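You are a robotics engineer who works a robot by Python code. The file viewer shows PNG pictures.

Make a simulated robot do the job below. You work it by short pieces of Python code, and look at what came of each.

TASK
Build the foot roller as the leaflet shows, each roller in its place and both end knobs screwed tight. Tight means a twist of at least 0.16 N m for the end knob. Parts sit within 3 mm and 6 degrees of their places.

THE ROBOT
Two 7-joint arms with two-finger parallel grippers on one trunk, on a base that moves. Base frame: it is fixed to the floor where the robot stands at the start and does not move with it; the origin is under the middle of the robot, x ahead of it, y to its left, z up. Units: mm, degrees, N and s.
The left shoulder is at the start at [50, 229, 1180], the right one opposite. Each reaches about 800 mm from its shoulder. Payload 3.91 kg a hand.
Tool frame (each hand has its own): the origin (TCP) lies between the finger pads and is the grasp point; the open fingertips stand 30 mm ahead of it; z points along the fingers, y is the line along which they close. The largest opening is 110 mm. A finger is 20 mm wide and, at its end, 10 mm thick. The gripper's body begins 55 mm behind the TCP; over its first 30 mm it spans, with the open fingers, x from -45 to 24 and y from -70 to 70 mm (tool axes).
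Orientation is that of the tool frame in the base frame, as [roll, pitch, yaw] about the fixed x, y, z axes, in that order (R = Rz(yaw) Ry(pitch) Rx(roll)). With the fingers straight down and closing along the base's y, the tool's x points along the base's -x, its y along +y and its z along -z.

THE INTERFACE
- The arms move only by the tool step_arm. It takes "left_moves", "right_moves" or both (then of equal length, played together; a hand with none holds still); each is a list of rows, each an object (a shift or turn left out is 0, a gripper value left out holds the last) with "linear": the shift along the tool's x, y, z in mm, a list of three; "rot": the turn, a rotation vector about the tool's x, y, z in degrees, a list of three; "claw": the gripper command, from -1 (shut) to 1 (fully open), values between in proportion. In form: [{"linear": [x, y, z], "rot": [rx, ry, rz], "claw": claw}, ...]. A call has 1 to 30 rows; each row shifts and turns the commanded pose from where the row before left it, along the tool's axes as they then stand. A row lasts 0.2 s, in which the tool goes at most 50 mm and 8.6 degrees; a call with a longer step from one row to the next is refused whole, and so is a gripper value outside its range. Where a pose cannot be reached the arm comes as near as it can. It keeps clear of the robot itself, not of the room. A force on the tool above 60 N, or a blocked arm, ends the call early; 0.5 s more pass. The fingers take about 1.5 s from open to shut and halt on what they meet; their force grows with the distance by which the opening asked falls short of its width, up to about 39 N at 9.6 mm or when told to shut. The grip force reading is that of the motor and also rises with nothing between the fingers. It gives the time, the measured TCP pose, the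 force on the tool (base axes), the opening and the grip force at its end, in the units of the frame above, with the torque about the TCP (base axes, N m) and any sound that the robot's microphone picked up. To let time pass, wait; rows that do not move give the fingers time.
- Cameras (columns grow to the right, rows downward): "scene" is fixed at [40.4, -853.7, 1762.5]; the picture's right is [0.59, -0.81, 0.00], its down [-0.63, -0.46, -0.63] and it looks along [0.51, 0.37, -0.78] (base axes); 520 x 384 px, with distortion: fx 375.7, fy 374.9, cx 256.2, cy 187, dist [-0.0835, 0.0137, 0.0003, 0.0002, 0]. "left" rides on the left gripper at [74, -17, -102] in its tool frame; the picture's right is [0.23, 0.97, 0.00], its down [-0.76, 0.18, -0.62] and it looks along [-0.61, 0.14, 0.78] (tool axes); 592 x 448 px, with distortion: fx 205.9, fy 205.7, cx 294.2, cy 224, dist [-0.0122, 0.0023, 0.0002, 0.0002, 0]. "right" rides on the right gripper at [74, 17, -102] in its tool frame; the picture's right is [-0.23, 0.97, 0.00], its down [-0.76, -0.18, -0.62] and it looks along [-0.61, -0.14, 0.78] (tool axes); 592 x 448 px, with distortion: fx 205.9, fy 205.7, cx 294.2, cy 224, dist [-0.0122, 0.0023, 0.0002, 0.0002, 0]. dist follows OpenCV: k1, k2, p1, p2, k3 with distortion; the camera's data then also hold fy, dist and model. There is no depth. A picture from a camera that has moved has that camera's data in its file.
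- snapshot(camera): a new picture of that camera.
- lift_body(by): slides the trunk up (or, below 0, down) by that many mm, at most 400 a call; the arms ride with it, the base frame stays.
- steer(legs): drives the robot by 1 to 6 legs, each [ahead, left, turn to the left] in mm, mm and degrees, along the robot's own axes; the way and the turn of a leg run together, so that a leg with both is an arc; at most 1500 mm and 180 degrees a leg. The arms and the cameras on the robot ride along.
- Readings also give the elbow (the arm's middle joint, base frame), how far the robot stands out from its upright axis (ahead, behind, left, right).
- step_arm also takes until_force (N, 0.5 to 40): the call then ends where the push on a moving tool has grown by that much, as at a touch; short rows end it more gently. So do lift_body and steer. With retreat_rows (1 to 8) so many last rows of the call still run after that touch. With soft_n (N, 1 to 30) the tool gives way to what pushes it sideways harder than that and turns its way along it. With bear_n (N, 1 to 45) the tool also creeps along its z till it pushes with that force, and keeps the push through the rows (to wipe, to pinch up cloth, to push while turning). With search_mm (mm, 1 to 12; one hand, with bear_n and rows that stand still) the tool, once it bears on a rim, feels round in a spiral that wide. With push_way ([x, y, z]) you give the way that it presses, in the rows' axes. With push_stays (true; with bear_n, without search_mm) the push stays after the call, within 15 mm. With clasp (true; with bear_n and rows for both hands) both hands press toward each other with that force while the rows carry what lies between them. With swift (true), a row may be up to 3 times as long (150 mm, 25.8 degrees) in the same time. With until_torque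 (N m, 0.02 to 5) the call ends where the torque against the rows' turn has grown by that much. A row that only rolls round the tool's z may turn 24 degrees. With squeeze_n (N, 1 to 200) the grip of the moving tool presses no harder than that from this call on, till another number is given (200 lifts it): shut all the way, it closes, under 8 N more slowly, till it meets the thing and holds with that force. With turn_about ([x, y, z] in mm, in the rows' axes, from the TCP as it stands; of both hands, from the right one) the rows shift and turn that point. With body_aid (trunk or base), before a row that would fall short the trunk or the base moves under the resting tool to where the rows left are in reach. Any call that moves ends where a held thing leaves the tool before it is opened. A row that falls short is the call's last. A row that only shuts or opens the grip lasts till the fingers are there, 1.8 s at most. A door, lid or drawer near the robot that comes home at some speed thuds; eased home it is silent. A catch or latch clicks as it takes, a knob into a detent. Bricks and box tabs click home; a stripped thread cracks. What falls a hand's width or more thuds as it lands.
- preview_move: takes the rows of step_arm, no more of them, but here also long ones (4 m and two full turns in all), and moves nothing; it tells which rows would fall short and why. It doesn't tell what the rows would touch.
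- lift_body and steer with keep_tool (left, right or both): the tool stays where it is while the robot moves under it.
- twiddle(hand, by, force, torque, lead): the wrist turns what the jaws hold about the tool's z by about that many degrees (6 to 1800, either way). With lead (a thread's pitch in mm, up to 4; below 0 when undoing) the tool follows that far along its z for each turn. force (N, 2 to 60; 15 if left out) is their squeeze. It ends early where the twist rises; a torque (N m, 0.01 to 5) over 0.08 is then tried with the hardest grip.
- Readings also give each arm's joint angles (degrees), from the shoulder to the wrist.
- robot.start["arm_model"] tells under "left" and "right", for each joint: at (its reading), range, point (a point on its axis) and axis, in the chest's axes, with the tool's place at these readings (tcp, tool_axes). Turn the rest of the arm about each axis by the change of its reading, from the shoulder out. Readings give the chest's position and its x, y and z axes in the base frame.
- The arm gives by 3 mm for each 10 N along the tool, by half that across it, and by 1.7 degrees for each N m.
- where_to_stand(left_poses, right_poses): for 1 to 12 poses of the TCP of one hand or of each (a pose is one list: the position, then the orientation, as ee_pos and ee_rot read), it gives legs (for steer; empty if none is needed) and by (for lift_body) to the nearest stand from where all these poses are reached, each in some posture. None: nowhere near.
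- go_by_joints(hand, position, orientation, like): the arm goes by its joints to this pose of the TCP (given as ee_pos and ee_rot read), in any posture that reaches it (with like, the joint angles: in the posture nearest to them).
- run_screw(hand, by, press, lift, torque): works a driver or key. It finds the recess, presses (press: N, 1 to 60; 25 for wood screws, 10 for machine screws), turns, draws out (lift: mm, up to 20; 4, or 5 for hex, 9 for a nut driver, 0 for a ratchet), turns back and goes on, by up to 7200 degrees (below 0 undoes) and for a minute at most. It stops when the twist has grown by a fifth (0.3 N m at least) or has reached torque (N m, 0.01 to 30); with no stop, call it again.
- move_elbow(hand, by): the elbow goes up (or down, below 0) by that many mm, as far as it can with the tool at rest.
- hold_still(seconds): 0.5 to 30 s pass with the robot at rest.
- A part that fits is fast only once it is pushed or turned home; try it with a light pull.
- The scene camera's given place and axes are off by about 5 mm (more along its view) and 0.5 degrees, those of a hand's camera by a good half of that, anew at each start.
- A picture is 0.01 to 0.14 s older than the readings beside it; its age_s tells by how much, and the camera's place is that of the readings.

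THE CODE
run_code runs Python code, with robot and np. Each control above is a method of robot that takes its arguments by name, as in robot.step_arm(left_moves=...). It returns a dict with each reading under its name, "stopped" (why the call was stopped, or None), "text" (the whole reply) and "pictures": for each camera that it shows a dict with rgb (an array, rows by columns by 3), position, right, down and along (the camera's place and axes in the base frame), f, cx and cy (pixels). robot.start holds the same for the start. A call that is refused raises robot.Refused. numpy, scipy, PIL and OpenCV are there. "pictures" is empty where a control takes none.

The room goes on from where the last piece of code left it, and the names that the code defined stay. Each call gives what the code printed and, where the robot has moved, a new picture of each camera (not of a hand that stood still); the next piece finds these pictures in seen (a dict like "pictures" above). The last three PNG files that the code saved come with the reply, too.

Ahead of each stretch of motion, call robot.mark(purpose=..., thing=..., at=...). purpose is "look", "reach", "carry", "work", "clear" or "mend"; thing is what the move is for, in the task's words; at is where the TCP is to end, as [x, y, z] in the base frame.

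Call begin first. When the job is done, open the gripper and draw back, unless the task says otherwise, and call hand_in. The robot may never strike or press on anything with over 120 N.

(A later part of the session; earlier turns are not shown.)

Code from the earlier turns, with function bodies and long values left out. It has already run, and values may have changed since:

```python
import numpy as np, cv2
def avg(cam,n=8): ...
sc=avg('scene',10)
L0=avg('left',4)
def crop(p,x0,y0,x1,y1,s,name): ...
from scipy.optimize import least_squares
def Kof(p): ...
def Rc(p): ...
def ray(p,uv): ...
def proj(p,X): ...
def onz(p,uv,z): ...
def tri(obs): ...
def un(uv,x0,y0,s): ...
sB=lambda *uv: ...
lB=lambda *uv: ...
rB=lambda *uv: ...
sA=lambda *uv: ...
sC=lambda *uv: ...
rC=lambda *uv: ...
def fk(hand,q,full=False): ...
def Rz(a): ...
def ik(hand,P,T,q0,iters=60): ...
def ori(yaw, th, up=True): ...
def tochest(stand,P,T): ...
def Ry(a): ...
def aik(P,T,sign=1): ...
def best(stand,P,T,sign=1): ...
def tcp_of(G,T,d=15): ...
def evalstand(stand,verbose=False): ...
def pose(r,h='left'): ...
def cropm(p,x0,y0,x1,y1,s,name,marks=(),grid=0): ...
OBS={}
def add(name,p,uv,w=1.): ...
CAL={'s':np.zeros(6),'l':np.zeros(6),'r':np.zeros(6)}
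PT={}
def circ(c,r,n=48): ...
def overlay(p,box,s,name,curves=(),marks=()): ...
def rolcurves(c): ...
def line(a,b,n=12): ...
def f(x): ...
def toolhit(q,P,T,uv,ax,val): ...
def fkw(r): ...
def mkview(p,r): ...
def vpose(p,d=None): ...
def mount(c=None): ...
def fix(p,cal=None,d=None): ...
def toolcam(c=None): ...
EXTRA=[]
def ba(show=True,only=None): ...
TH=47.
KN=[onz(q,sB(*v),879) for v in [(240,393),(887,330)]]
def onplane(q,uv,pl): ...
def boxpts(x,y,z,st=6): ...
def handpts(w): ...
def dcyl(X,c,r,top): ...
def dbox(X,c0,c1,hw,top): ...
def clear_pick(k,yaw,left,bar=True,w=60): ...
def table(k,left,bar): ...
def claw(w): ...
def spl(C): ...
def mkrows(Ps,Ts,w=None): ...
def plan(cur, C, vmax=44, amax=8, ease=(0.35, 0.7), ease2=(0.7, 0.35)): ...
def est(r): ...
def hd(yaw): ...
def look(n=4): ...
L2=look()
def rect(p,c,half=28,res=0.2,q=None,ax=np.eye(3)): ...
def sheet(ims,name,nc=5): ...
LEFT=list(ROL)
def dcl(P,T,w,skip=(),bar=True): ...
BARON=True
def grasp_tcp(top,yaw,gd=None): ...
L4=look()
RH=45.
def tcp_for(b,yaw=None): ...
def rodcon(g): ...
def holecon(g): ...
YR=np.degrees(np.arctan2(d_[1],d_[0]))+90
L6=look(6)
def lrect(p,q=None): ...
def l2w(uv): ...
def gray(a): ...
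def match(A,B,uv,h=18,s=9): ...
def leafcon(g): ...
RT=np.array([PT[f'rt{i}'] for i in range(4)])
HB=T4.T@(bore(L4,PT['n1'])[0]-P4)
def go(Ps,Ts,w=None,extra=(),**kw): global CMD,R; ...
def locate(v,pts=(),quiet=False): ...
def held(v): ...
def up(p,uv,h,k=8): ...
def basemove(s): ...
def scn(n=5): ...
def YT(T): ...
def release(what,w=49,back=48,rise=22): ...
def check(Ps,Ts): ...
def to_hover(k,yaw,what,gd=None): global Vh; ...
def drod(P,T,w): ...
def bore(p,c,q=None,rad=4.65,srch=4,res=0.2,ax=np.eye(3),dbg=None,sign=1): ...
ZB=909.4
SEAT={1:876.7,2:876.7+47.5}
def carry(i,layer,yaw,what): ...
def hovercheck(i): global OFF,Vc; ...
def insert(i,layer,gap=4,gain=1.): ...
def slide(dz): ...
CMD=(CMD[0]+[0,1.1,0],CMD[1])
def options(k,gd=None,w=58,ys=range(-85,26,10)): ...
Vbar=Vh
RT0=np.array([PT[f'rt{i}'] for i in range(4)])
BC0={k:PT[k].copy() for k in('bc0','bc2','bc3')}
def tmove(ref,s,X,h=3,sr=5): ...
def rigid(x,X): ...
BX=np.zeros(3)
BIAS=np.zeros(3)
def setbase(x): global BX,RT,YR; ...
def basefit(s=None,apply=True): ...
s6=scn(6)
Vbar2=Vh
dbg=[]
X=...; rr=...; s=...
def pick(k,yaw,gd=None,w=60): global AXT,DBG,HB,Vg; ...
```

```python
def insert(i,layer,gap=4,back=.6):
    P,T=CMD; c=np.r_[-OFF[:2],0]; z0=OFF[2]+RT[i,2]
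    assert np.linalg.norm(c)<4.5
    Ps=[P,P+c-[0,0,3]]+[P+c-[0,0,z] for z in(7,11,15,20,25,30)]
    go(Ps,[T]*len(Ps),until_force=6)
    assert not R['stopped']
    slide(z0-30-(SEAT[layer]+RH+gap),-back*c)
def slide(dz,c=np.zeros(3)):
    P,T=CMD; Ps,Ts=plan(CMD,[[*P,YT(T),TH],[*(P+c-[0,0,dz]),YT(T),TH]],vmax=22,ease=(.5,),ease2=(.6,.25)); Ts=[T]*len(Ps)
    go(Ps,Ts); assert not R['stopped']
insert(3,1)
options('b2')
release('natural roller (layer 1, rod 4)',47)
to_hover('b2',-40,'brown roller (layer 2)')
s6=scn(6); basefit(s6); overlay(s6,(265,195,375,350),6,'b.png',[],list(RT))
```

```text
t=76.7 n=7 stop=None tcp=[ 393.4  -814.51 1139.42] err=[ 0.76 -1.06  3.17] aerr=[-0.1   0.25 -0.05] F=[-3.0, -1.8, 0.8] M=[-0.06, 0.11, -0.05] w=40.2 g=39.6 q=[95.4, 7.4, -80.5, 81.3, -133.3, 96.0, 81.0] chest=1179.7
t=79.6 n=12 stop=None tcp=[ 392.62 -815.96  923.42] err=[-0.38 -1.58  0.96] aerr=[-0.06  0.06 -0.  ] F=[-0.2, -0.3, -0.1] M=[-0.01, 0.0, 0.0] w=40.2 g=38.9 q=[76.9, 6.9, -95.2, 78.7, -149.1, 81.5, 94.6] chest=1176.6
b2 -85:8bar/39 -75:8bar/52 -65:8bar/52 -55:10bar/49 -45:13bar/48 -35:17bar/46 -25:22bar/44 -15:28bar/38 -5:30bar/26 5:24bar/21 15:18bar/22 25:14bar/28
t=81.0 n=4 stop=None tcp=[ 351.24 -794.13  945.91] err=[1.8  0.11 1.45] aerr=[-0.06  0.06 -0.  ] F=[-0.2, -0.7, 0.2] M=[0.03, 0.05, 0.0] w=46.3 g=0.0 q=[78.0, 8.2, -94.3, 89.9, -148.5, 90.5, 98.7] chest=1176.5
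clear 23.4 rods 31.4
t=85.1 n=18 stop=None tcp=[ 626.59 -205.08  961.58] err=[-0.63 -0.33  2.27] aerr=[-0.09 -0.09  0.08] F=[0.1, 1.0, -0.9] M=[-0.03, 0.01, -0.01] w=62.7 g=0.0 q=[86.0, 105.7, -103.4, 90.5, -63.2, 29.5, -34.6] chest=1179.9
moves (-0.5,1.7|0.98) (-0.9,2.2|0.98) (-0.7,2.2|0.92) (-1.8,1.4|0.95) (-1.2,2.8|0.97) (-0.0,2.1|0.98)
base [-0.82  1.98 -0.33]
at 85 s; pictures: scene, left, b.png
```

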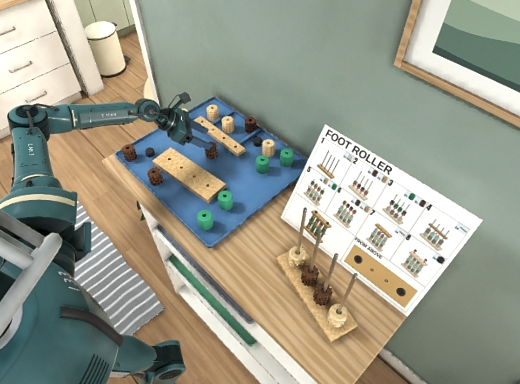

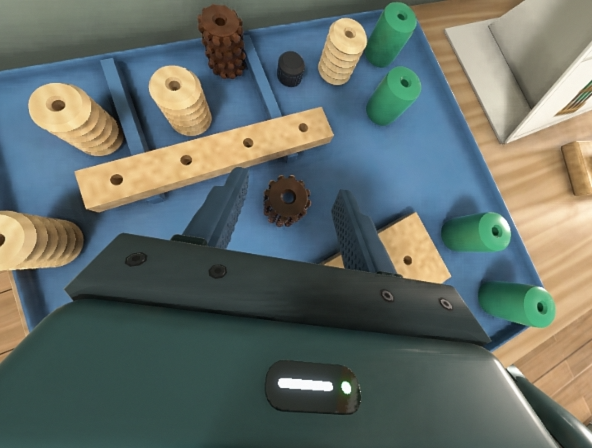

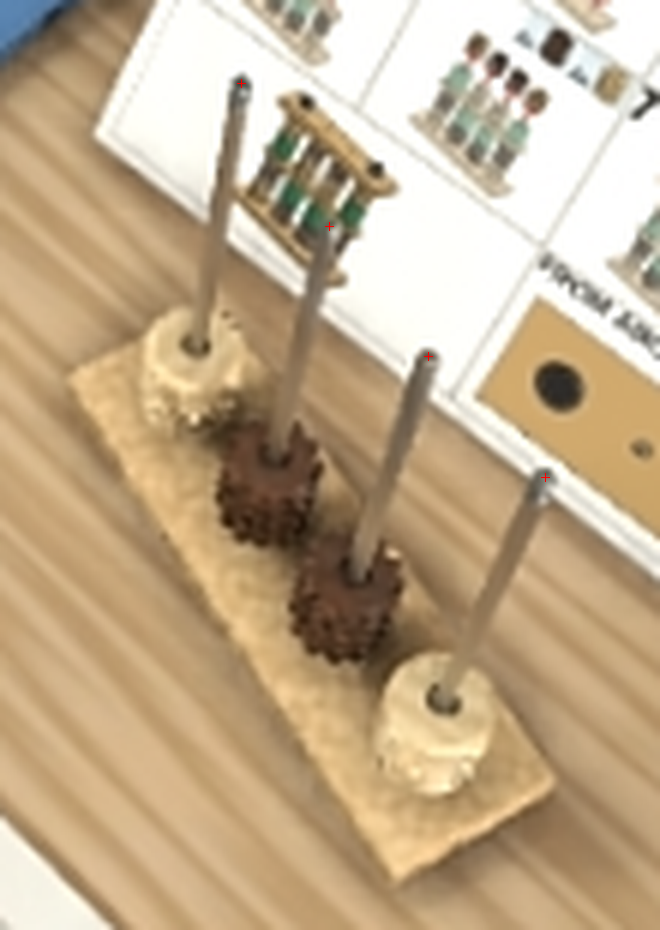

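```python
Vbar3=Vh
pick('b2',-40)
carry(0,2,-40,'brown roller onto rod 1 (layer 2)')
insert(0,2,gap=2)
options('g3')
release('brown roller (layer 2, rod 1)',49)
to_hover('g3',-45,'green roller (layer 2)')
s6=scn(6); basefit(s6); overlay(s6,(265,195,375,350),6,'b.png',[],list(RT))
```

```text
seen [ 1.47 -2.56  0.  ] 4.78 0.23
clear (np.float64(14.4), 'bar')
t=87.5 n=6 stop=None tcp=[ 636.72 -213.28  910.59] err=[-1.22  0.47  3.28] aerr=[-0.1  -0.24  0.09] F=[0.4, -0.4, -0.5] M=[0.0, 0.02, -0.03] w=40.5 g=38.6 q=[87.5, 100.0, -114.2, 85.4, -51.3, 21.2, -45.7] chest=1179.9
HB [ 8.99  1.97 10.63] [298.35 194.66] 4.82 0.17 moved [-1.11 -1.92  0.  ]
bore fit doubtful
over rods 11.6 clear 26.6
t=91.4 n=17 stop=None tcp=[ 464.71 -658.03 1171.73] err=[-0.41 -2.37  2.37] aerr=[-0.28 -0.08 -0.05] F=[-0.7, 0.0, 0.0] M=[-0.04, -0.02, 0.01] w=40.5 g=39.0 q=[95.8, 37.5, -74.3, 107.2, -127.1, 98.0, 74.7] chest=1179.6
located 29 rms 0.06 d [ 0.05 -0.02 -1.23  0.02  0.01  0.05] -fk [-0.17  1.03 -2.41]
slip [0.92 0.16 0.99] OFF [ 0.65 -2.5  56.71] cmd-act [ 0.52  1.78 -0.67] tilt [0.19 0.23]
t=93.3 n=7 stop=None tcp=[ 465.41 -654.48 1142.57] err=[ 0.94 -1.32  3.2 ] aerr=[-0.48 -0.   -0.2 ] F=[-1.8, -2.9, -0.4] M=[-0.12, 0.04, -0.04] w=40.5 g=39.0 q=[92.5, 39.4, -75.6, 110.0, -129.8, 95.9, 76.6] chest=1179.6
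t=95.6 n=10 stop=None tcp=[ 462.58 -653.92  971.44] err=[-2.28  0.74  0.28] aerr=[ 0.07  0.05 -0.12] F=[-1.2, -1.5, 0.1] M=[-0.03, 0.02, -0.04] w=40.5 g=39.1 q=[76.0, 40.4, -88.1, 110.8, -149.5, 83.7, 88.1] chest=1180.7
g3 -85:8n2/40 -75:10n2/54 -65:12n2/64 -55:13n2/69 -45:12n2/63 -35:14n2/55 -25:18n2/38 -15:24n2/28 -5:30n2/24 5:29g4/24 15:23g4/27 25:20g4/29
t=97.3 n=4 stop=None tcp=[ 420.1  -635.5   994.37] err=[-1.18 -0.94  1.2 ] aerr=[ 0.1   0.07 -0.09] F=[0.1, -0.5, -0.9] M=[0.02, 0.02, 0.0] w=49.4 g=0.0 q=[76.8, 41.2, -86.6, 120.8, -148.1, 92.4, 91.5] chest=1180.7
clear 23.3 rods 33.8
t=99.9 n=11 stop=None tcp=[ 677.37 -371.9   959.19] err=[0.57 2.54 0.03] aerr=[-0.04  0.23  0.21] F=[0.2, 0.2, -0.1] M=[-0.01, 0.02, 0.0] w=62.3 g=0.0 q=[70.1, 82.5, -83.8, 85.0, -85.3, 29.7, -7.8] chest=1179.1
moves (-1.9,2.8|0.98) (-2.0,3.0|0.98) (-0.8,2.8|0.91) (-1.1,2.4|0.94) (-1.0,3.5|0.97) (-2.8,3.8|0.90)
base [-1.75  3.02  0.25]
at 100 s; pictures: scene, left, a.png, b.png
```

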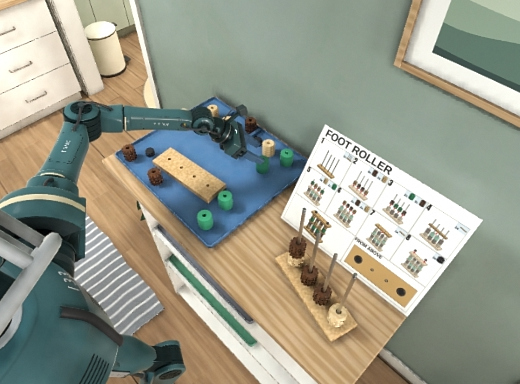

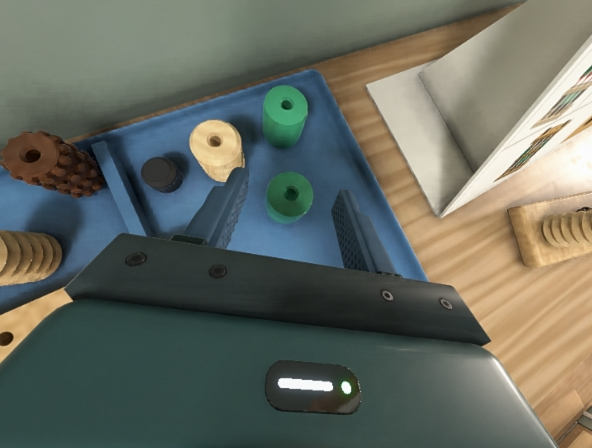

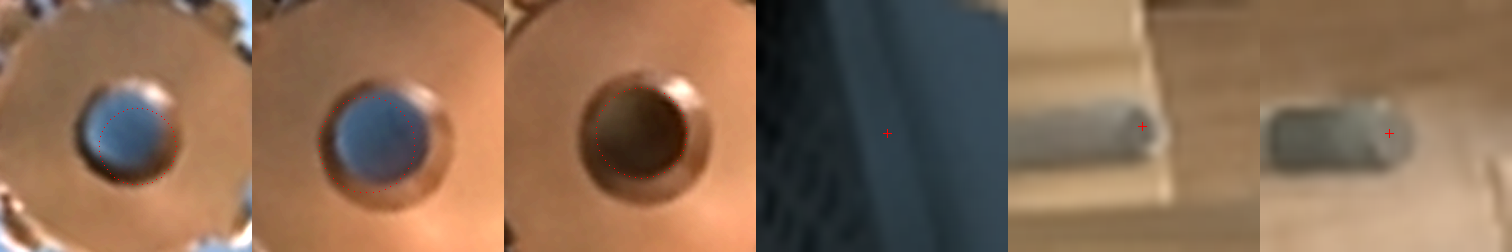

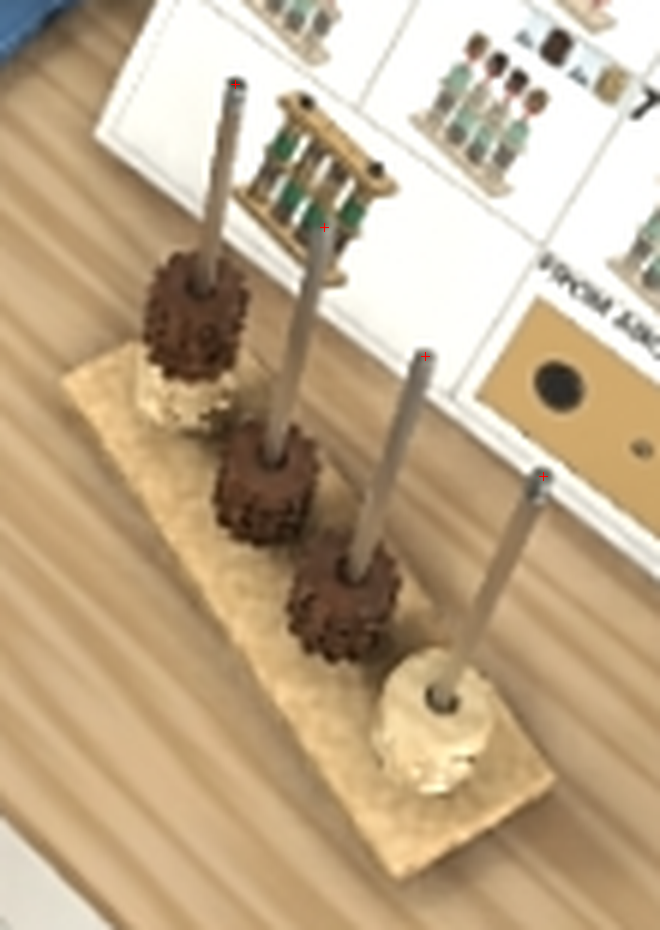

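```python
def insert(i,layer,gap=4):
    P,T=CMD; e1=vpose(Vc)[0]-P; n=OFF-e1; c=np.r_[-(n+.6*e1)[:2],0]; z0=OFF[2]+RT[i,2]
    assert np.linalg.norm(c)<4.5
    Ps=[P,P+c-[0,0,3]]+[P+c-[0,0,z] for z in(7,11,15,20,25,30)]
    go(Ps,[T]*len(Ps),until_force=6)
    assert not R['stopped']
    slide(z0-30-(SEAT[layer]+RH+gap),np.r_[.5*e1[:2],0])
pick('g3',-45)
carry(1,2,-45,'green roller onto rod 2 (layer 2)')
overlay(Vg,(240,150,350,260),5,'b.png'); overlay(Vc,(240,150,350,260),5,'c.png')
```

```text
seen [0.74 0.09 0.15] 5.17 0.25
clear (np.float64(11.3), 'n2')
t=102.4 n=6 stop=None tcp=[ 684.87 -382.6   909.14] err=[-1.83  1.73  1.83] aerr=[0.01 0.12 0.2 ] F=[-0.6, -0.3, 0.4] M=[-0.01, -0.02, -0.02] w=40.7 g=39.3 q=[70.8, 77.2, -92.2, 78.9, -81.0, 22.1, -11.6] chest=1177.7
HB [10.29  0.34 10.45] [296.24 192.44] 4.56 0.38 moved [-0.11  0.03  0.  ]
over rods 11.7 clear 20.3
t=105.9 n=16 stop=None tcp=[ 439.29 -706.33 1155.86] err=[0.61 0.09 2.02] aerr=[-0.06  0.22 -0.05] F=[0.4, -0.5, 0.1] M=[0.02, 0.01, 0.0] w=40.7 g=39.1 q=[99.9, 28.8, -82.6, 101.8, -126.0, 95.8, 81.9] chest=1179.0
located 21 rms 0.05 d [-0.42  0.14 -0.52 -0.01  0.01  0.02] -fk [ 0.26  0.89 -0.97]
slip [ 0.01 -0.02  0.01] OFF [ 0.23  0.7  57.08] cmd-act [-0.22 -0.7  -1.13] tilt [0.12 0.03]
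at 106 s; pictures: scene, left, a.png, b.png, c.png
```

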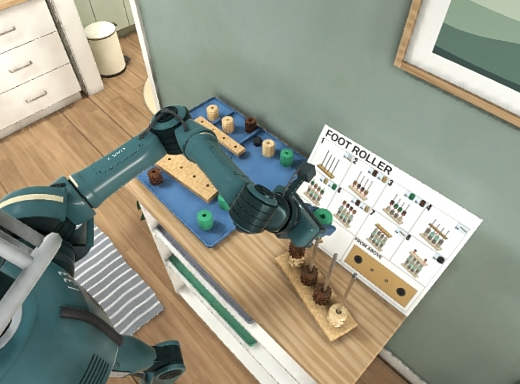

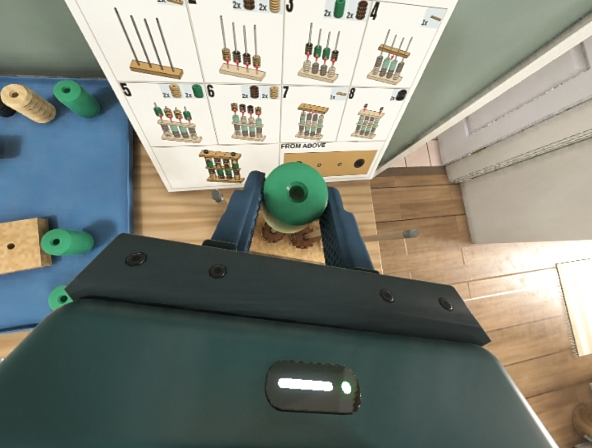

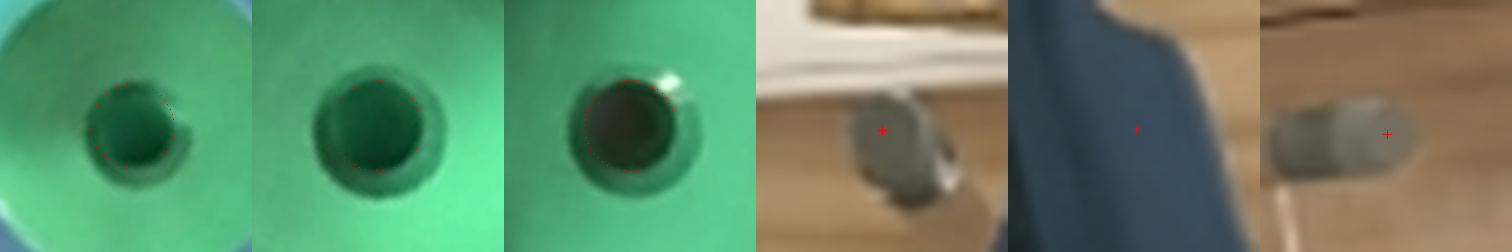

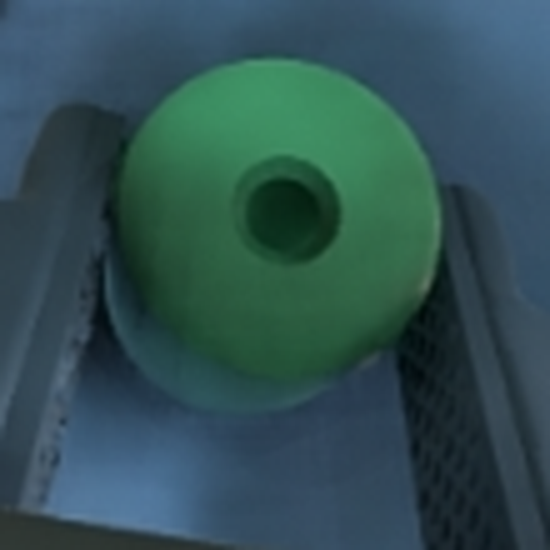

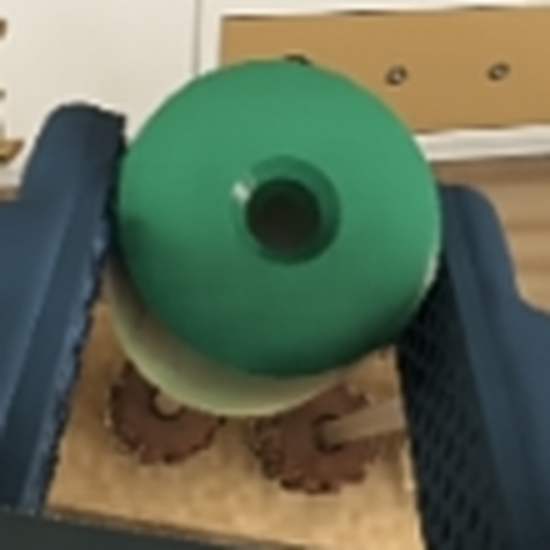

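```python
insert(1,2)
options('g2'); options('g1'); options('b4'); options('b5')
release('green roller (layer 2, rod 2)',47)
to_hover('g2',-72,'green roller (layer 2)')
s6=scn(6); basefit(s6); overlay(s6,(265,195,375,350),6,'b.png',[],list(RT))
```

```text
t=107.7 n=7 stop=None tcp=[ 438.04 -707.46 1125.3 ] err=[-0.49 -0.62  1.46] aerr=[-0.01  0.2  -0.14] F=[0.7, -0.4, -0.2] M=[-0.04, -0.03, 0.02] w=40.7 g=38.7 q=[96.9, 29.2, -84.4, 103.4, -129.0, 94.2, 84.1] chest=1179.0
t=109.8 n=9 stop=None tcp=[ 438.89 -707.02  973.01] err=[ 0.25 -0.53  1.29] aerr=[-0.03  0.25 -0.04] F=[-0.7, 1.0, 0.0] M=[-0.02, 0.0, -0.01] w=40.7 g=38.5 q=[82.5, 29.4, -94.8, 103.3, -145.4, 84.5, 94.2] chest=1179.7
g2 -85:20g1/41 -75:17g1/35 -65:12g1/29 -55:10g1/24 -45:1g1/19 -35:1g1/15 -25:1g1/13 -15:1g1/8 -5:1g1/10 5:1g1/14 15:1g1/17 25:1g1/18
g1 -85:22g2/22 -75:23g2/16 -65:22g2/11 -55:24g2/6 -45:29g2/2 -35:34g2/-1 -25:36plate/-3 -15:39plate/-4 -5:44plate/-3 5:50plate/-1 15:44g2/2 25:39g2/6
b4 -85:2plate/29 -75:3plate/26 -65:5plate/23 -55:8plate/20 -45:11plate/18 -35:14plate/18 -25:18plate/19 -15:22plate/14 -5:28plate/10 5:24plate/7 15:20plate/5 25:16plate/4
b5 -85:22k0/26 -75:27k0/36 -65:32k0/35 -55:37k0/32 -45:42k0/29 -35:44k0/27 -25:39k0/29 -15:34k0/32 -5:29k0/35 5:23k0/30 15:19k0/27 25:16k0/19
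t=111.2 n=4 stop=None tcp=[ 395.46 -684.76  998.63] err=[0.6  2.06 4.91] aerr=[-0.15  0.2  -0.09] F=[0.0, 0.3, -0.1] M=[0.01, -0.03, 0.0] w=46.5 g=0.1 q=[84.7, 30.2, -93.9, 114.0, -143.2, 93.1, 98.9] chest=1179.4
clear 23.4 rods 33.7
t=113.7 n=10 stop=None tcp=[ 505.53 -363.71  959.29] err=[-3.33  2.17  0.01] aerr=[-0.25  0.22  0.35] F=[-0.1, 0.2, 0.1] M=[-0.01, 0.0, 0.01] w=61.4 g=0.0 q=[83.9, 103.3, -101.7, 113.3, -63.9, 32.6, -43.3] chest=1175.6
moves (-1.9,2.8|0.98) (-1.9,3.0|0.98) (-0.8,2.8|0.91) (-1.1,2.4|0.95) (-1.0,3.1|0.96) (-2.7,3.7|0.90)
base [-1.73  2.99  0.25]
at 114 s; pictures: scene, left, b.png
```

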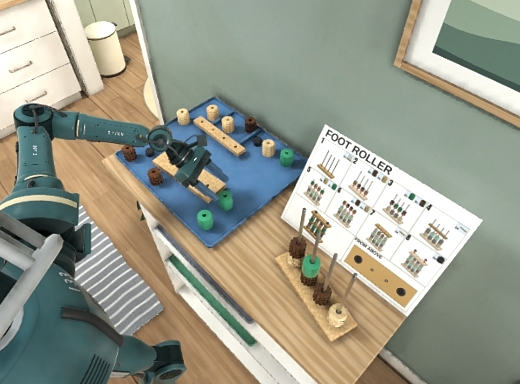

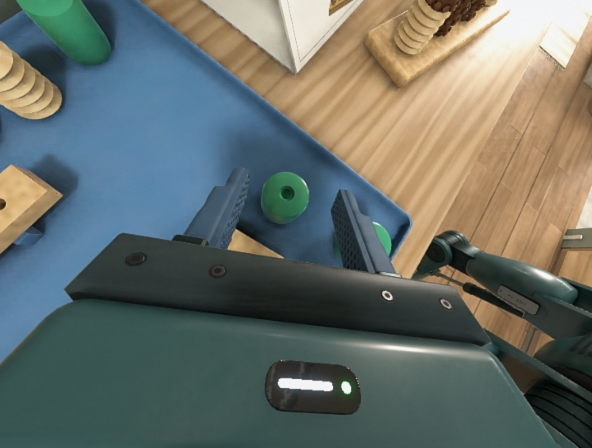

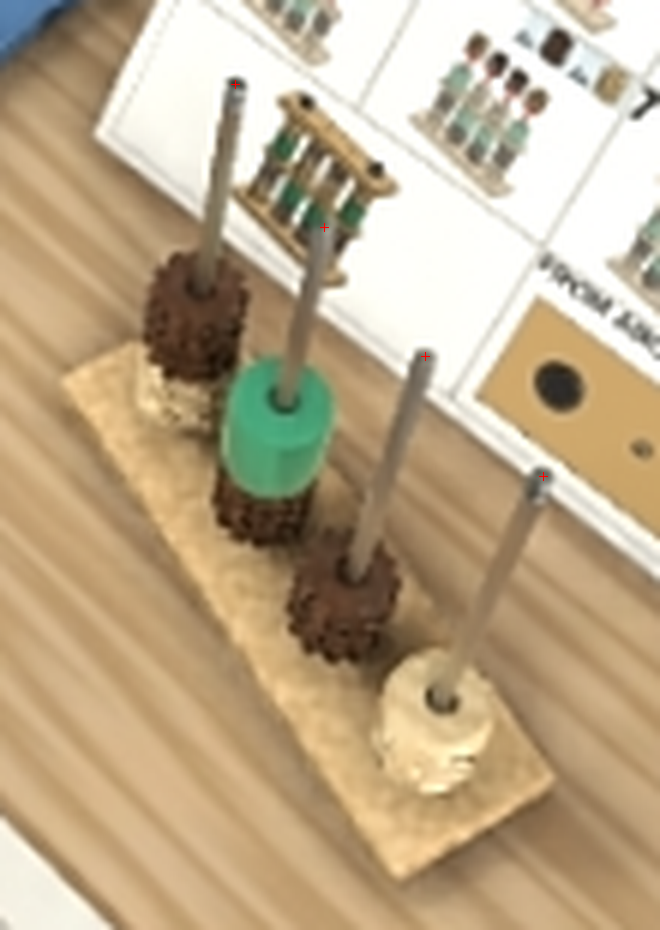

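```python
pick('g2',-72)
carry(2,2,-72,'green roller onto rod 3 (layer 2)')
insert(2,2)
release('green roller (layer 2, rod 3)',47)
to_hover('b4',-48,'brown roller (layer 2)')
s6=scn(6); basefit(s6); overlay(s6,(265,195,375,350),6,'b.png',[],list(RT))
```

```text
seen [-0.17 -0.02  0.04] 4.43 0.32
clear (np.float64(14.9), 'g1')
t=116.1 n=6 stop=None tcp=[ 512.45 -377.42  907.57] err=[-0.66  1.78  0.25] aerr=[-0.2   0.03  0.4 ] F=[-0.6, -0.2, 0.4] M=[-0.01, -0.01, 0.05] w=40.6 g=38.7 q=[80.6, 96.8, -108.1, 108.7, -59.4, 23.0, -50.1] chest=1175.6
HB [11.12  0.18  8.57] [296.31 192.78] 4.55 0.49 moved [-0.23 -0.26  0.  ]
over rods 11.7 clear 25.2
t=119.6 n=16 stop=None tcp=[ 415.12 -760.47 1153.43] err=[-0.48 -0.6   1.47] aerr=[0.05 0.06 0.01] F=[-1.1, 0.3, -0.1] M=[-0.03, 0.02, -0.03] w=40.5 g=39.0 q=[102.6, 18.1, -86.7, 92.0, -124.8, 94.0, 84.6] chest=1177.5
located 21 rms 0.05 d [ 0.02  0.08  0.24 -0.   -0.01  0.01] -fk [-0.03  0.75 -0.08]
slip [-0.01  0.02 -0.01] OFF [-0.35 -0.28 57.77] cmd-act [ 0.33  0.27 -1.79] tilt [ 0.18 -0.21]
t=121.4 n=7 stop=None tcp=[ 415.49 -760.48 1123.34] err=[-0.32 -0.78  1.39] aerr=[ 0.08  0.01 -0.06] F=[-0.8, -1.1, -0.9] M=[0.0, 0.03, 0.02] w=40.5 g=38.8 q=[99.8, 18.7, -88.5, 93.9, -127.5, 92.6, 86.9] chest=1177.5
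t=123.6 n=9 stop=None tcp=[ 415.07 -758.83  970.28] err=[-0.57  1.    1.13] aerr=[ 0.04 -0.02  0.14] F=[0.8, 0.1, -0.8] M=[0.02, 0.02, 0.02] w=40.5 g=39.0 q=[85.7, 18.3, -98.8, 94.0, -142.2, 83.9, 97.7] chest=1177.7
t=125.1 n=4 stop=None tcp=[ 370.17 -739.55  991.38] err=[-1.69  0.61  0.24] aerr=[-0.01 -0.01  0.04] F=[-0.1, 0.1, -0.3] M=[0.02, 0.01, -0.03] w=46.4 g=0.0 q=[87.8, 18.3, -98.3, 103.9, -140.3, 91.8, 103.0] chest=1179.2
clear 23.4 rods 33.1
Traceback (most recent call last):
  File "code51", line 6, in <module>
    to_hover('b4',-48,'brown roller (layer 2)')
    ~~~~~~~~^^^^^^^^^^^^^^^^^^^^^^^^^^^^^^^^^^^
  File "code37", line 33, in to_hover
    check(Ps+[Gp],Ts+[Ts[-1]])
    ~~~~~^^^^^^^^^^^^^^^^^^^^^
  File "code37", line 26, in check
    assert 'every row is in reach' in t, t
           ^^^^^^^^^^^^^^^^^^^^^^^^^^^^
AssertionError: left hand would fall short: row 6, 7, 8, 9, 10, 11, 12, 13, 14, 15, 16, 17 (row 6: joint 4 at its end (1 is at the shoulder); short by 30.0 mm and 1.0 degrees; another posture of the arm reaches the last pose; with body_aid the robot looks for a place from which the rows are in reach)
at 125 s; pictures: scene, left, a.png
```

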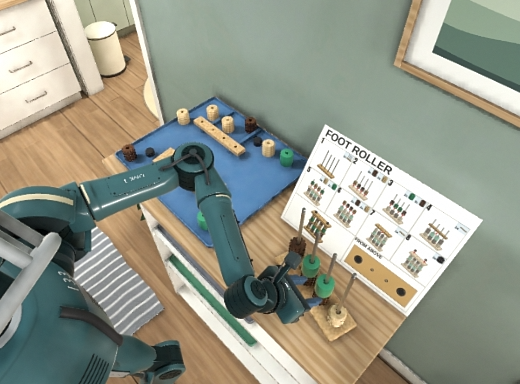

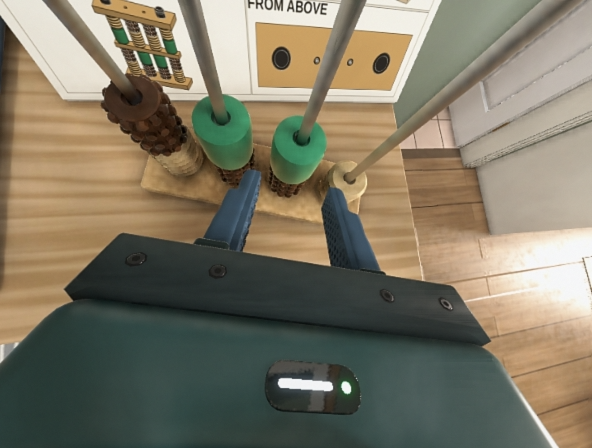

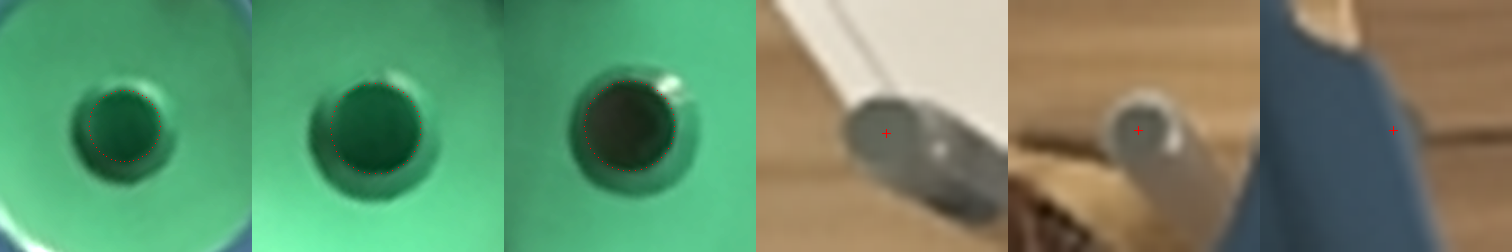

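```python
Vret=look(3)
def to_hover(k,yaw,what,gd=None,via=None):
    global Vh
    P,T=CMD; Gp=grasp_tcp(PT[k],yaw,gd); H=Gp+[0,0,52]-14*hd(yaw); zt=max(1000,min(P[2],1060))
    m=P-25*hd(YR)+[0,0,max(20,zt-P[2])]+[25,55,0]
    mid=[[m[0]*.6+H[0]*.4,max(-520,m[1]*.5+H[1]*.5),zt+15,(YR+yaw)/2,TH]] if via is None else via
    C=[[*P,YR,TH],[*m,YR,TH],*mid,[*(H+[0,0,45]-(15 if via is None else 0)*hd(yaw)),yaw,TH],[*H,yaw,TH]]
    Ps,Ts=plan(CMD,C,ease=(.5,)); cl=min(dcl(P,T,62,bar=BARON)[0] for P,T in zip(Ps,Ts)); cr=min(drod(P,T,62) for P,T in zip(Ps,Ts)); print('clear',cl,'rods',round(cr,1)); assert cl>12 and cr>15
    check(Ps+[Gp],Ts+[Ts[-1]])
    robot.mark(purpose='reach',thing=what,at=[float(a) for a in Gp])
    go(Ps,Ts,62); Vh=look(3)
to_hover('b4',-48,'brown roller (layer 2)',via=[[440,-570,1010,-40,TH],[530,-420,1005,-52,TH],[500,-250,1000,-52,TH]])
s6=scn(6); basefit(s6); overlay(s6,(265,195,375,350),6,'b.png',[],list(RT))
```

```text
clear 23.4 rods 33.1
t=128.8 n=17 stop=None tcp=[ 440.4  -136.7   963.68] err=[-1.68  0.57  4.37] aerr=[-0.29  0.04 -0.06] F=[-0.3, -0.2, 0.1] M=[0.01, 0.01, 0.02] w=61.3 g=0.1 q=[100.9, 143.8, -107.2, 113.3, -65.8, 49.8, -53.5] chest=1180.7
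moves (-2.1,3.7|0.97) (-2.6,4.0|0.97) (-1.2,3.7|0.87) (-2.3,3.2|0.93) (-1.8,4.5|0.94) (-2.3,4.5|0.90)
base [-2.22  3.9  -0.03]
at 129 s; pictures: scene, left, b.png
```

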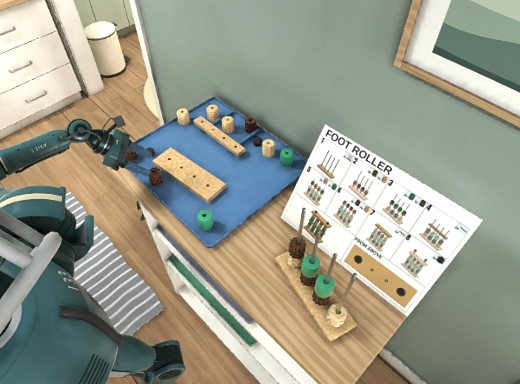

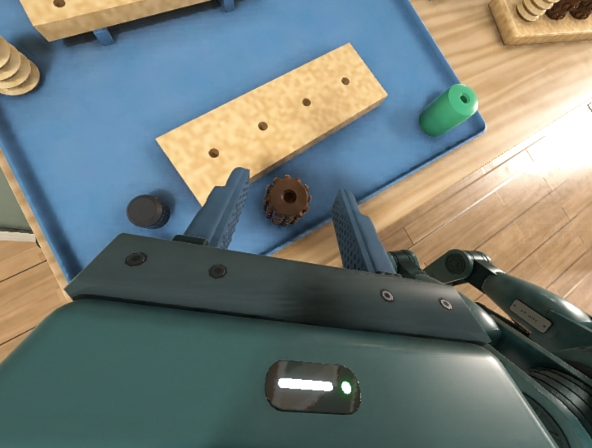

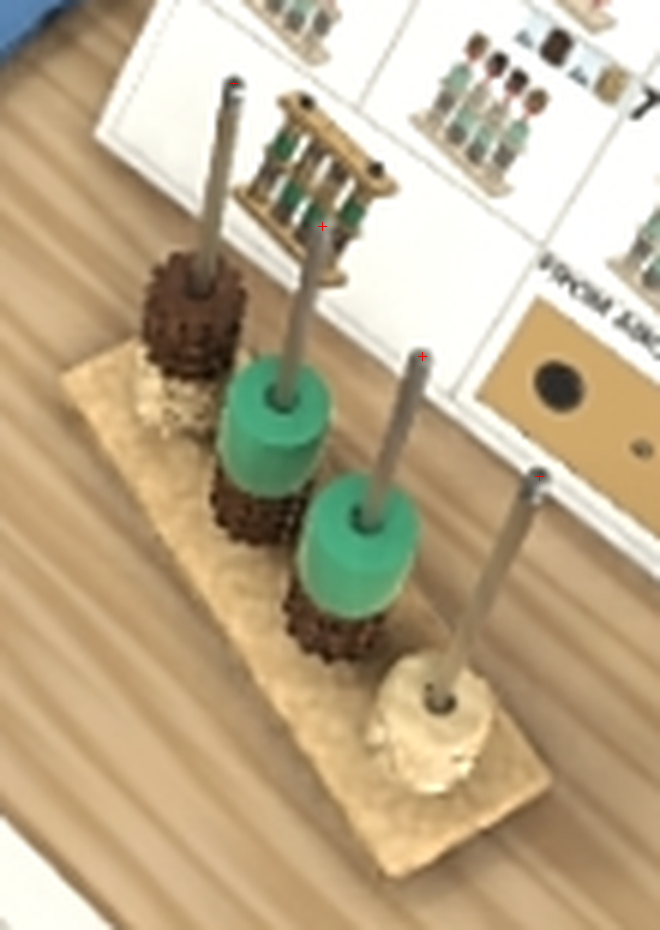

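```python
Vpl=Vh
def carry(i,layer,yaw,what,via=None):
    P,T=CMD; Hh=tcp_for(RT[i]+[0,0,RH+11]); pas=tcp_for(RT[0]+[0,0,RH+30]); u=(RT[0]-RT[3])/np.linalg.norm(RT[0]-RT[3])
    mid=via or [[P[0]*.6+pas[0]*.4-15,P[1]*.7+pas[1]*.3,1130,(2*yaw+YR)/3,TH]]
    C=[[*P,yaw,TH],[*(P+[0,0,80]),yaw,TH],*mid,[*(pas+80*u-10*hd(YR)+[0,0,8]),YR,TH]]
    if i>=1: C+=[[*(np.r_[Hh[:2],pas[2]+4]+u*(28+8*i)-5*hd(YR)),YR,TH]]
    C+=[[*(Hh+u*7+[0,0,10]),YR,TH],[*Hh,YR,TH]]
    Ps,Ts=plan(CMD,C,ease2=(.6,.25,.08))
    Pd=np.array([a+(b-a)*t for a,b in zip(Ps[:-1],Ps[1:]) for t in(0,.25,.5,.75)]); Bd=Pd+ori(YR,TH)@HB
    low=[b[2]-RH-RT[j,2] for b in Bd for j in range(4) if np.linalg.norm((b-RT[j])[:2])<36]
    cl=min(dcl(P,T,42,bar=BARON)[0] for P,T in zip(Ps[1:],Ts[1:])); print('over rods',round(min(low),1),'clear',cl); assert min(low)>9
    E=tcp_for([*RT[i,:2],SEAT[layer]+RH]); check(Ps+[(Hh+E)/2,E],Ts+[Ts[-1]]*2)
    robot.mark(purpose='carry',thing=what,at=[float(a) for a in E])
    go(Ps,Ts); hovercheck(i)
pick('b4',-48)
carry(3,2,-48,'brown roller onto rod 4 (layer 2)',via=[[530,-260,1060,-50,TH],[550,-420,1150,-42,TH]])
insert(3,2)
```

```text
seen [-1.33 -0.71  0.  ] 4.5 0.41
clear (np.float64(9.8), 'plate')
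t=131.4 n=6 stop=None tcp=[ 447.1  -146.77  909.21] err=[-3.68  1.26  1.89] aerr=[-0.22  0.05 -0.12] F=[-0.1, -0.5, -0.6] M=[-0.01, -0.02, 0.0] w=40.6 g=38.8 q=[98.4, 138.7, -117.8, 110.1, -61.7, 38.1, -60.7] chest=1179.0
HB [10.24  0.26 10.59] [296.09 192.37] 4.53 0.58 moved [-1.61 -0.83  0.  ]
over rods 11.7 clear 23.2
t=136.3 n=22 stop=None tcp=[ 389.39 -810.86 1171.56] err=[-0.85  0.36  3.13] aerr=[-0.17 -0.04  0.1 ] F=[0.3, -0.8, -0.9] M=[0.0, 0.0, -0.01] w=40.6 g=38.8 q=[97.6, 6.6, -77.8, 80.5, -132.4, 99.0, 79.3] chest=1180.7
located 21 rms 0.05 d [-0.48  0.04 -0.57  0.    0.01 -0.  ] -fk [-0.78  1.08 -0.76]
slip [-0.11  0.   -0.12] OFF [-1.67  1.07 58.26] cmd-act [ 1.53 -0.98 -2.23] tilt [ 0.01 -0.06]
t=138.1 n=7 stop=None tcp=[ 391.04 -812.74 1140.24] err=[-0.25 -0.84  1.8 ] aerr=[-0.13  0.08  0.06] F=[-0.7, -1.5, -0.3] M=[-0.03, 0.0, -0.04] w=40.6 g=38.8 q=[94.7, 7.3, -79.7, 81.9, -134.3, 97.2, 81.3] chest=1180.7
t=140.6 n=10 stop=None tcp=[ 389.88 -812.29  972.38] err=[-0.65 -0.88  1.7 ] aerr=[-0.07  0.05  0.04] F=[-0.2, -0.9, -0.6] M=[-0.03, 0.02, 0.0] w=40.6 g=38.7 q=[79.3, 8.0, -90.6, 82.6, -147.3, 86.8, 91.8] chest=1180.7
at 141 s; pictures: scene, left, a.png
```

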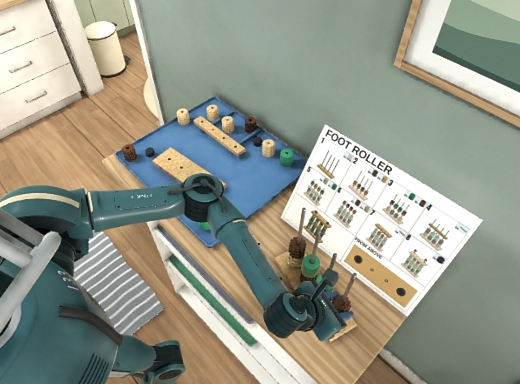

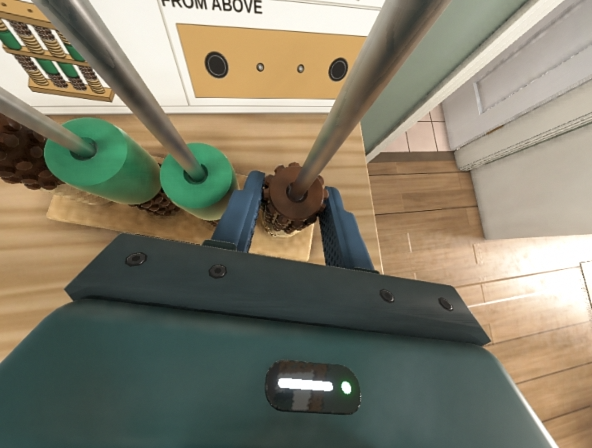

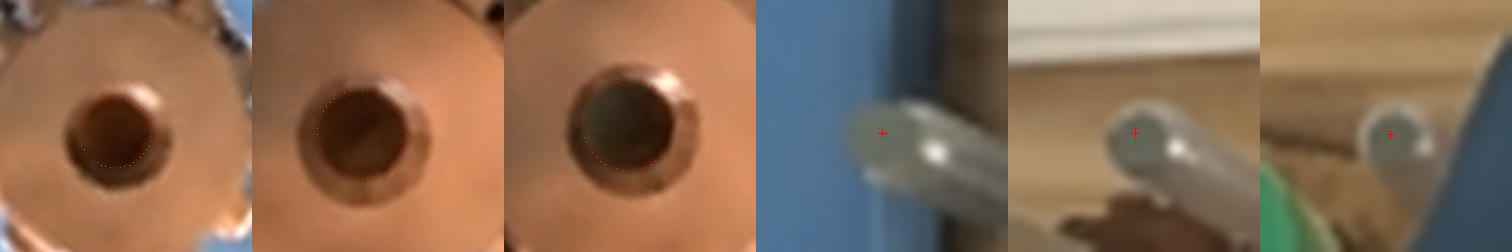

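```python
def locpts(v,keys):
    pts=[]
    for k in keys:
        uv=proj(fix(v),PT[k])
        if 12<uv[0]<580 and 12<uv[1]<225:
            X,uv,rr,e,s=bore(v,PT[k],rad=4.72 if k[0] in 'mp' else 4.6)
            if s>.35 and e<.15: pts.append((k,uv))
    return pts
keys=['m0','m1','m2','m3','p0','p1','p2','p3','n2','n3','n4','n5','b6','g4','g1']
for v in(Vbar,Vbar2,Vbar3,Vpl):
    pts=locpts(v,keys); print([k for k,_ in pts])
    for k,uv in pts: add(k,v,uv,1.5)
def holecon(g):
    M=np.array([g(f'm{i}') for i in range(4)]); Pp=np.array([g(f'p{i}') for i in range(4)]); pit=np.linalg.norm((g('rt0')-g('rt3'))[:2])/3
    return np.r_[(M[:-2]-2*M[1:-1]+M[2:]).ravel()/.1,(M[0,2]-M[3,2])/.3,(Pp[:-2]-2*Pp[1:-1]+Pp[2:]).ravel()/.1,(Pp[0,2]-Pp[3,2])/.3,(np.linalg.norm(M[0]-M[3])/3-pit)/.05,(np.linalg.norm(Pp[0]-Pp[3])/3-pit)/.05]
EXTRA[:]=[rodcon,holecon,leafcon]
import copy
keepCAL=copy.deepcopy(CAL); keepPT=copy.deepcopy(PT); allv={id(p):p for o in OBS.values() for p,_,_ in o if p['cam']=='l'}; keepD={i:p['d'].copy() for i,p in allv.items()}
ba(only=['m0','m1','m2','m3','p0','p1','p2','p3','rt','n2','n3','n4','n5','b6','g4','g1','b5'])
print({k:v-keepCAL[k] for k,v in CAL.items()})
```

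```text
['m0', 'm1', 'm2', 'm3', 'p0', 'p1', 'n3', 'n4', 'b6', 'g1']
['m0', 'm1', 'm2', 'm3', 'n4', 'n5']
['m0', 'm1', 'm2', 'm3', 'n3', 'n4', 'b6']
['p0', 'p1', 'p2', 'p3', 'g1']
s n1(0.2,0.5) b5(-0.1,0.4) m0(0.0,-0.4) 
l  [-0.32 -0.08  0.24  0.01  0.   -0.07]
r  
l g2(-0.4,0.1) g3(-0.4,-0.3) n1(0.5,0.1) b6(-0.5,-0.0) p0(0.5,-0.1) m0(0.6,0.2) [0.5  0.33 0.13 0.01 0.01 0.02]
l  [-0.09 -0.16 -0.    0.01 -0.04 -0.02]
l  [ 0.48  0.13 -0.13 -0.    0.    0.02]
l  [-0.19  0.29  0.84  0.03 -0.01 -0.05]
l bc2(0.3,0.5) bc3(0.6,0.3) rt2(-0.3,-0.5) rt3(0.5,0.4) [-0.53 -0.28  0.3  -0.01  0.03 -0.01]
l rb0(-0.8,-0.1) [ 0.06 -0.12 -0.32 -0.01  0.    0.07]
l  [ 0.64 -0.06  0.03 -0.01 -0.    0.02]
l  [-0.58 -0.   -0.27 -0.02  0.02  0.01]
l  [ 0.01 -0.18 -0.52 -0.01  0.   -0.02]
l  [-0.07  0.18 -0.12 -0.01  0.    0.02]
s rt0(-0.1,-0.5) rt1(-0.4,0.7) 
fingers [ 0.39  0.07  0.13 -0.29 -0.19 -0.53 -0.72 -0.34]
{'s': array([ 5.61,  4.12,  3.64,  0.07, -0.4 , -0.22]), 'l': array([ 1.76,  0.94,  4.91,  0.23, -0.28, -0.12]), 'r': array([ 2.93,  1.58,  0.9 , -0.14,  0.09, -0.06])} [909.55 876.73] sd [0.29 0.34 0.78 0.05 0.04 0.05] [0.79 0.88] mount [ 70.7  -14.42 -98.74]
{'g1': (430.3, -387.9, 909.7), 'g4': (764.9, -437.2, 909.8), 'n2': (766.3, -365.7, 909.6), 'n3': (777.3, -185.2, 909.4), 'n4': (794.3, -101.0, 909.5), 'n5': (715.8, -29.2, 909.5), 'b5': (479.5, -12.3, 909.6), 'b6': (821.3, -250.4, 909.7), 'p0': (532.4, -306.8, 880.8), 'p1': (535.4, -248.8, 880.9), 'p3': (541.5, -133.0, 880.9), 'p2': (538.4, -190.9, 880.9), 'm0': (705.4, -276.8, 891.2), 'm1': (714.4, -219.5, 891.2), 'm2': (723.5, -162.2, 891.3), 'rt0': (477.7, -663.0, 1112.8), 'rt1': (453.7, -715.8, 1098.3), 'rt2': (429.7, -768.6, 1098.3), 'rt3': (405.8, -821.4, 1112.8), 'm3': (732.6, -104.9, 891.3)}
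{'s': array([-0.04,  0.22, -0.12,  0.02, -0.  ,  0.  ]), 'l': array([ 0.03, -0.01, -0.03,  0.  , -0.02, -0.  ]), 'r': array([-0.05,  0.01, -0.01, -0.01,  0.  ,  0.01])}
at 141 s; pictures: none, as the robot has not moved
```

```python
CAL.update(keepCAL); L6['d']=keepD[id(L6)]
def frame(a,b):
    u=(a-b); u[2]=0; u/=np.linalg.norm(u); return (a+b)/2,np.stack([u,np.cross([0,0,1.],u),[0,0,1.]],1)
MC,MA=frame(PT['m0'],PT['m3']); PC,PA=frame(PT['p0'],PT['p3']); print(MC,np.degrees(np.arctan2(MA[1,0],MA[0,0])),PC,np.degrees(np.arctan2(PA[1,0],PA[0,0])))
q=fix(Vbar2); b5_=lambda *uv:un(uv,240,30,5)
top=[(onz(q,b5_(*v),MC[2])-MC)@MA for v in[(349,298),(1232,326),(1265,451),(365,443)]]; print(np.array(top))
hw=np.mean(np.abs(np.array(top)[:,1]))
for v in[(355,484),(1215,485),(800,486),(545,492),(530,528),(1060,491),(1030,520)]:
    print(v,(onplane(q,b5_(*v),(MC-(hw if v[0] in(355,1215,800) else hw+4)*MA[:,1],MA[:,1]))-MC)@MA)
def boxc(C,A,l,w,t):
    c=np.array([[l,w],[l,-w],[-l,-w],[-l,w],[l,w]]); return [np.vstack([line(C+A@[*a,z],C+A@[*b,z],14) for a,b in zip(c[:-1],c[1:])]) for z in(0,-t)]
overlay(Vpl,(110,30,410,240),4,'a.png',boxc(PC,PA,126,39,17))
def knobc(c,r=13,h=20): return [circ(c,r,30),circ(c-[0,0,h],r,30)]
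ims=[]
for v,k in((Vbar2,1),(Vbar3,1),(Vbar,1),(L2,1),(L4,1),(Vpl,0),(L0,0)):
    uv=proj(fix(v),KN[k]); u,w=int(uv[0]),int(uv[1]); x0=max(0,u-28); print(x0,w-28)
    ims.append(cv2.resize(overlay(v,(x0,w-28,x0+56,w+28),7,None),(392,392)))
sheet(ims,'b.png',4)
```

```text
[ 718.98 -190.83  891.26] -99.00764490110035 [ 536.93 -219.87  880.87] -93.00520028341879
[[-114.51   16.48    0.  ]
 [ 114.35   17.03    0.  ]
 [ 115.03  -16.84    0.  ]
 [-115.21  -16.47    0.  ]]
(355, 484) [-113.9   -16.7   -13.77]
(1215, 485) [118.54 -16.7  -14.38]
(800, 486) [ -3.54 -16.7  -14.93]
(545, 492) [-71.45 -20.7  -10.75]
(530, 528) [-68.68 -20.7  -25.28]
(1060, 491) [ 65.18 -20.7  -10.71]
(1030, 520) [ 69.8  -20.7  -23.58]
433 28
262 34
213 6
163 53
0 99
118 179
252 157
at 141 s; pictures: a.png, b.png
```

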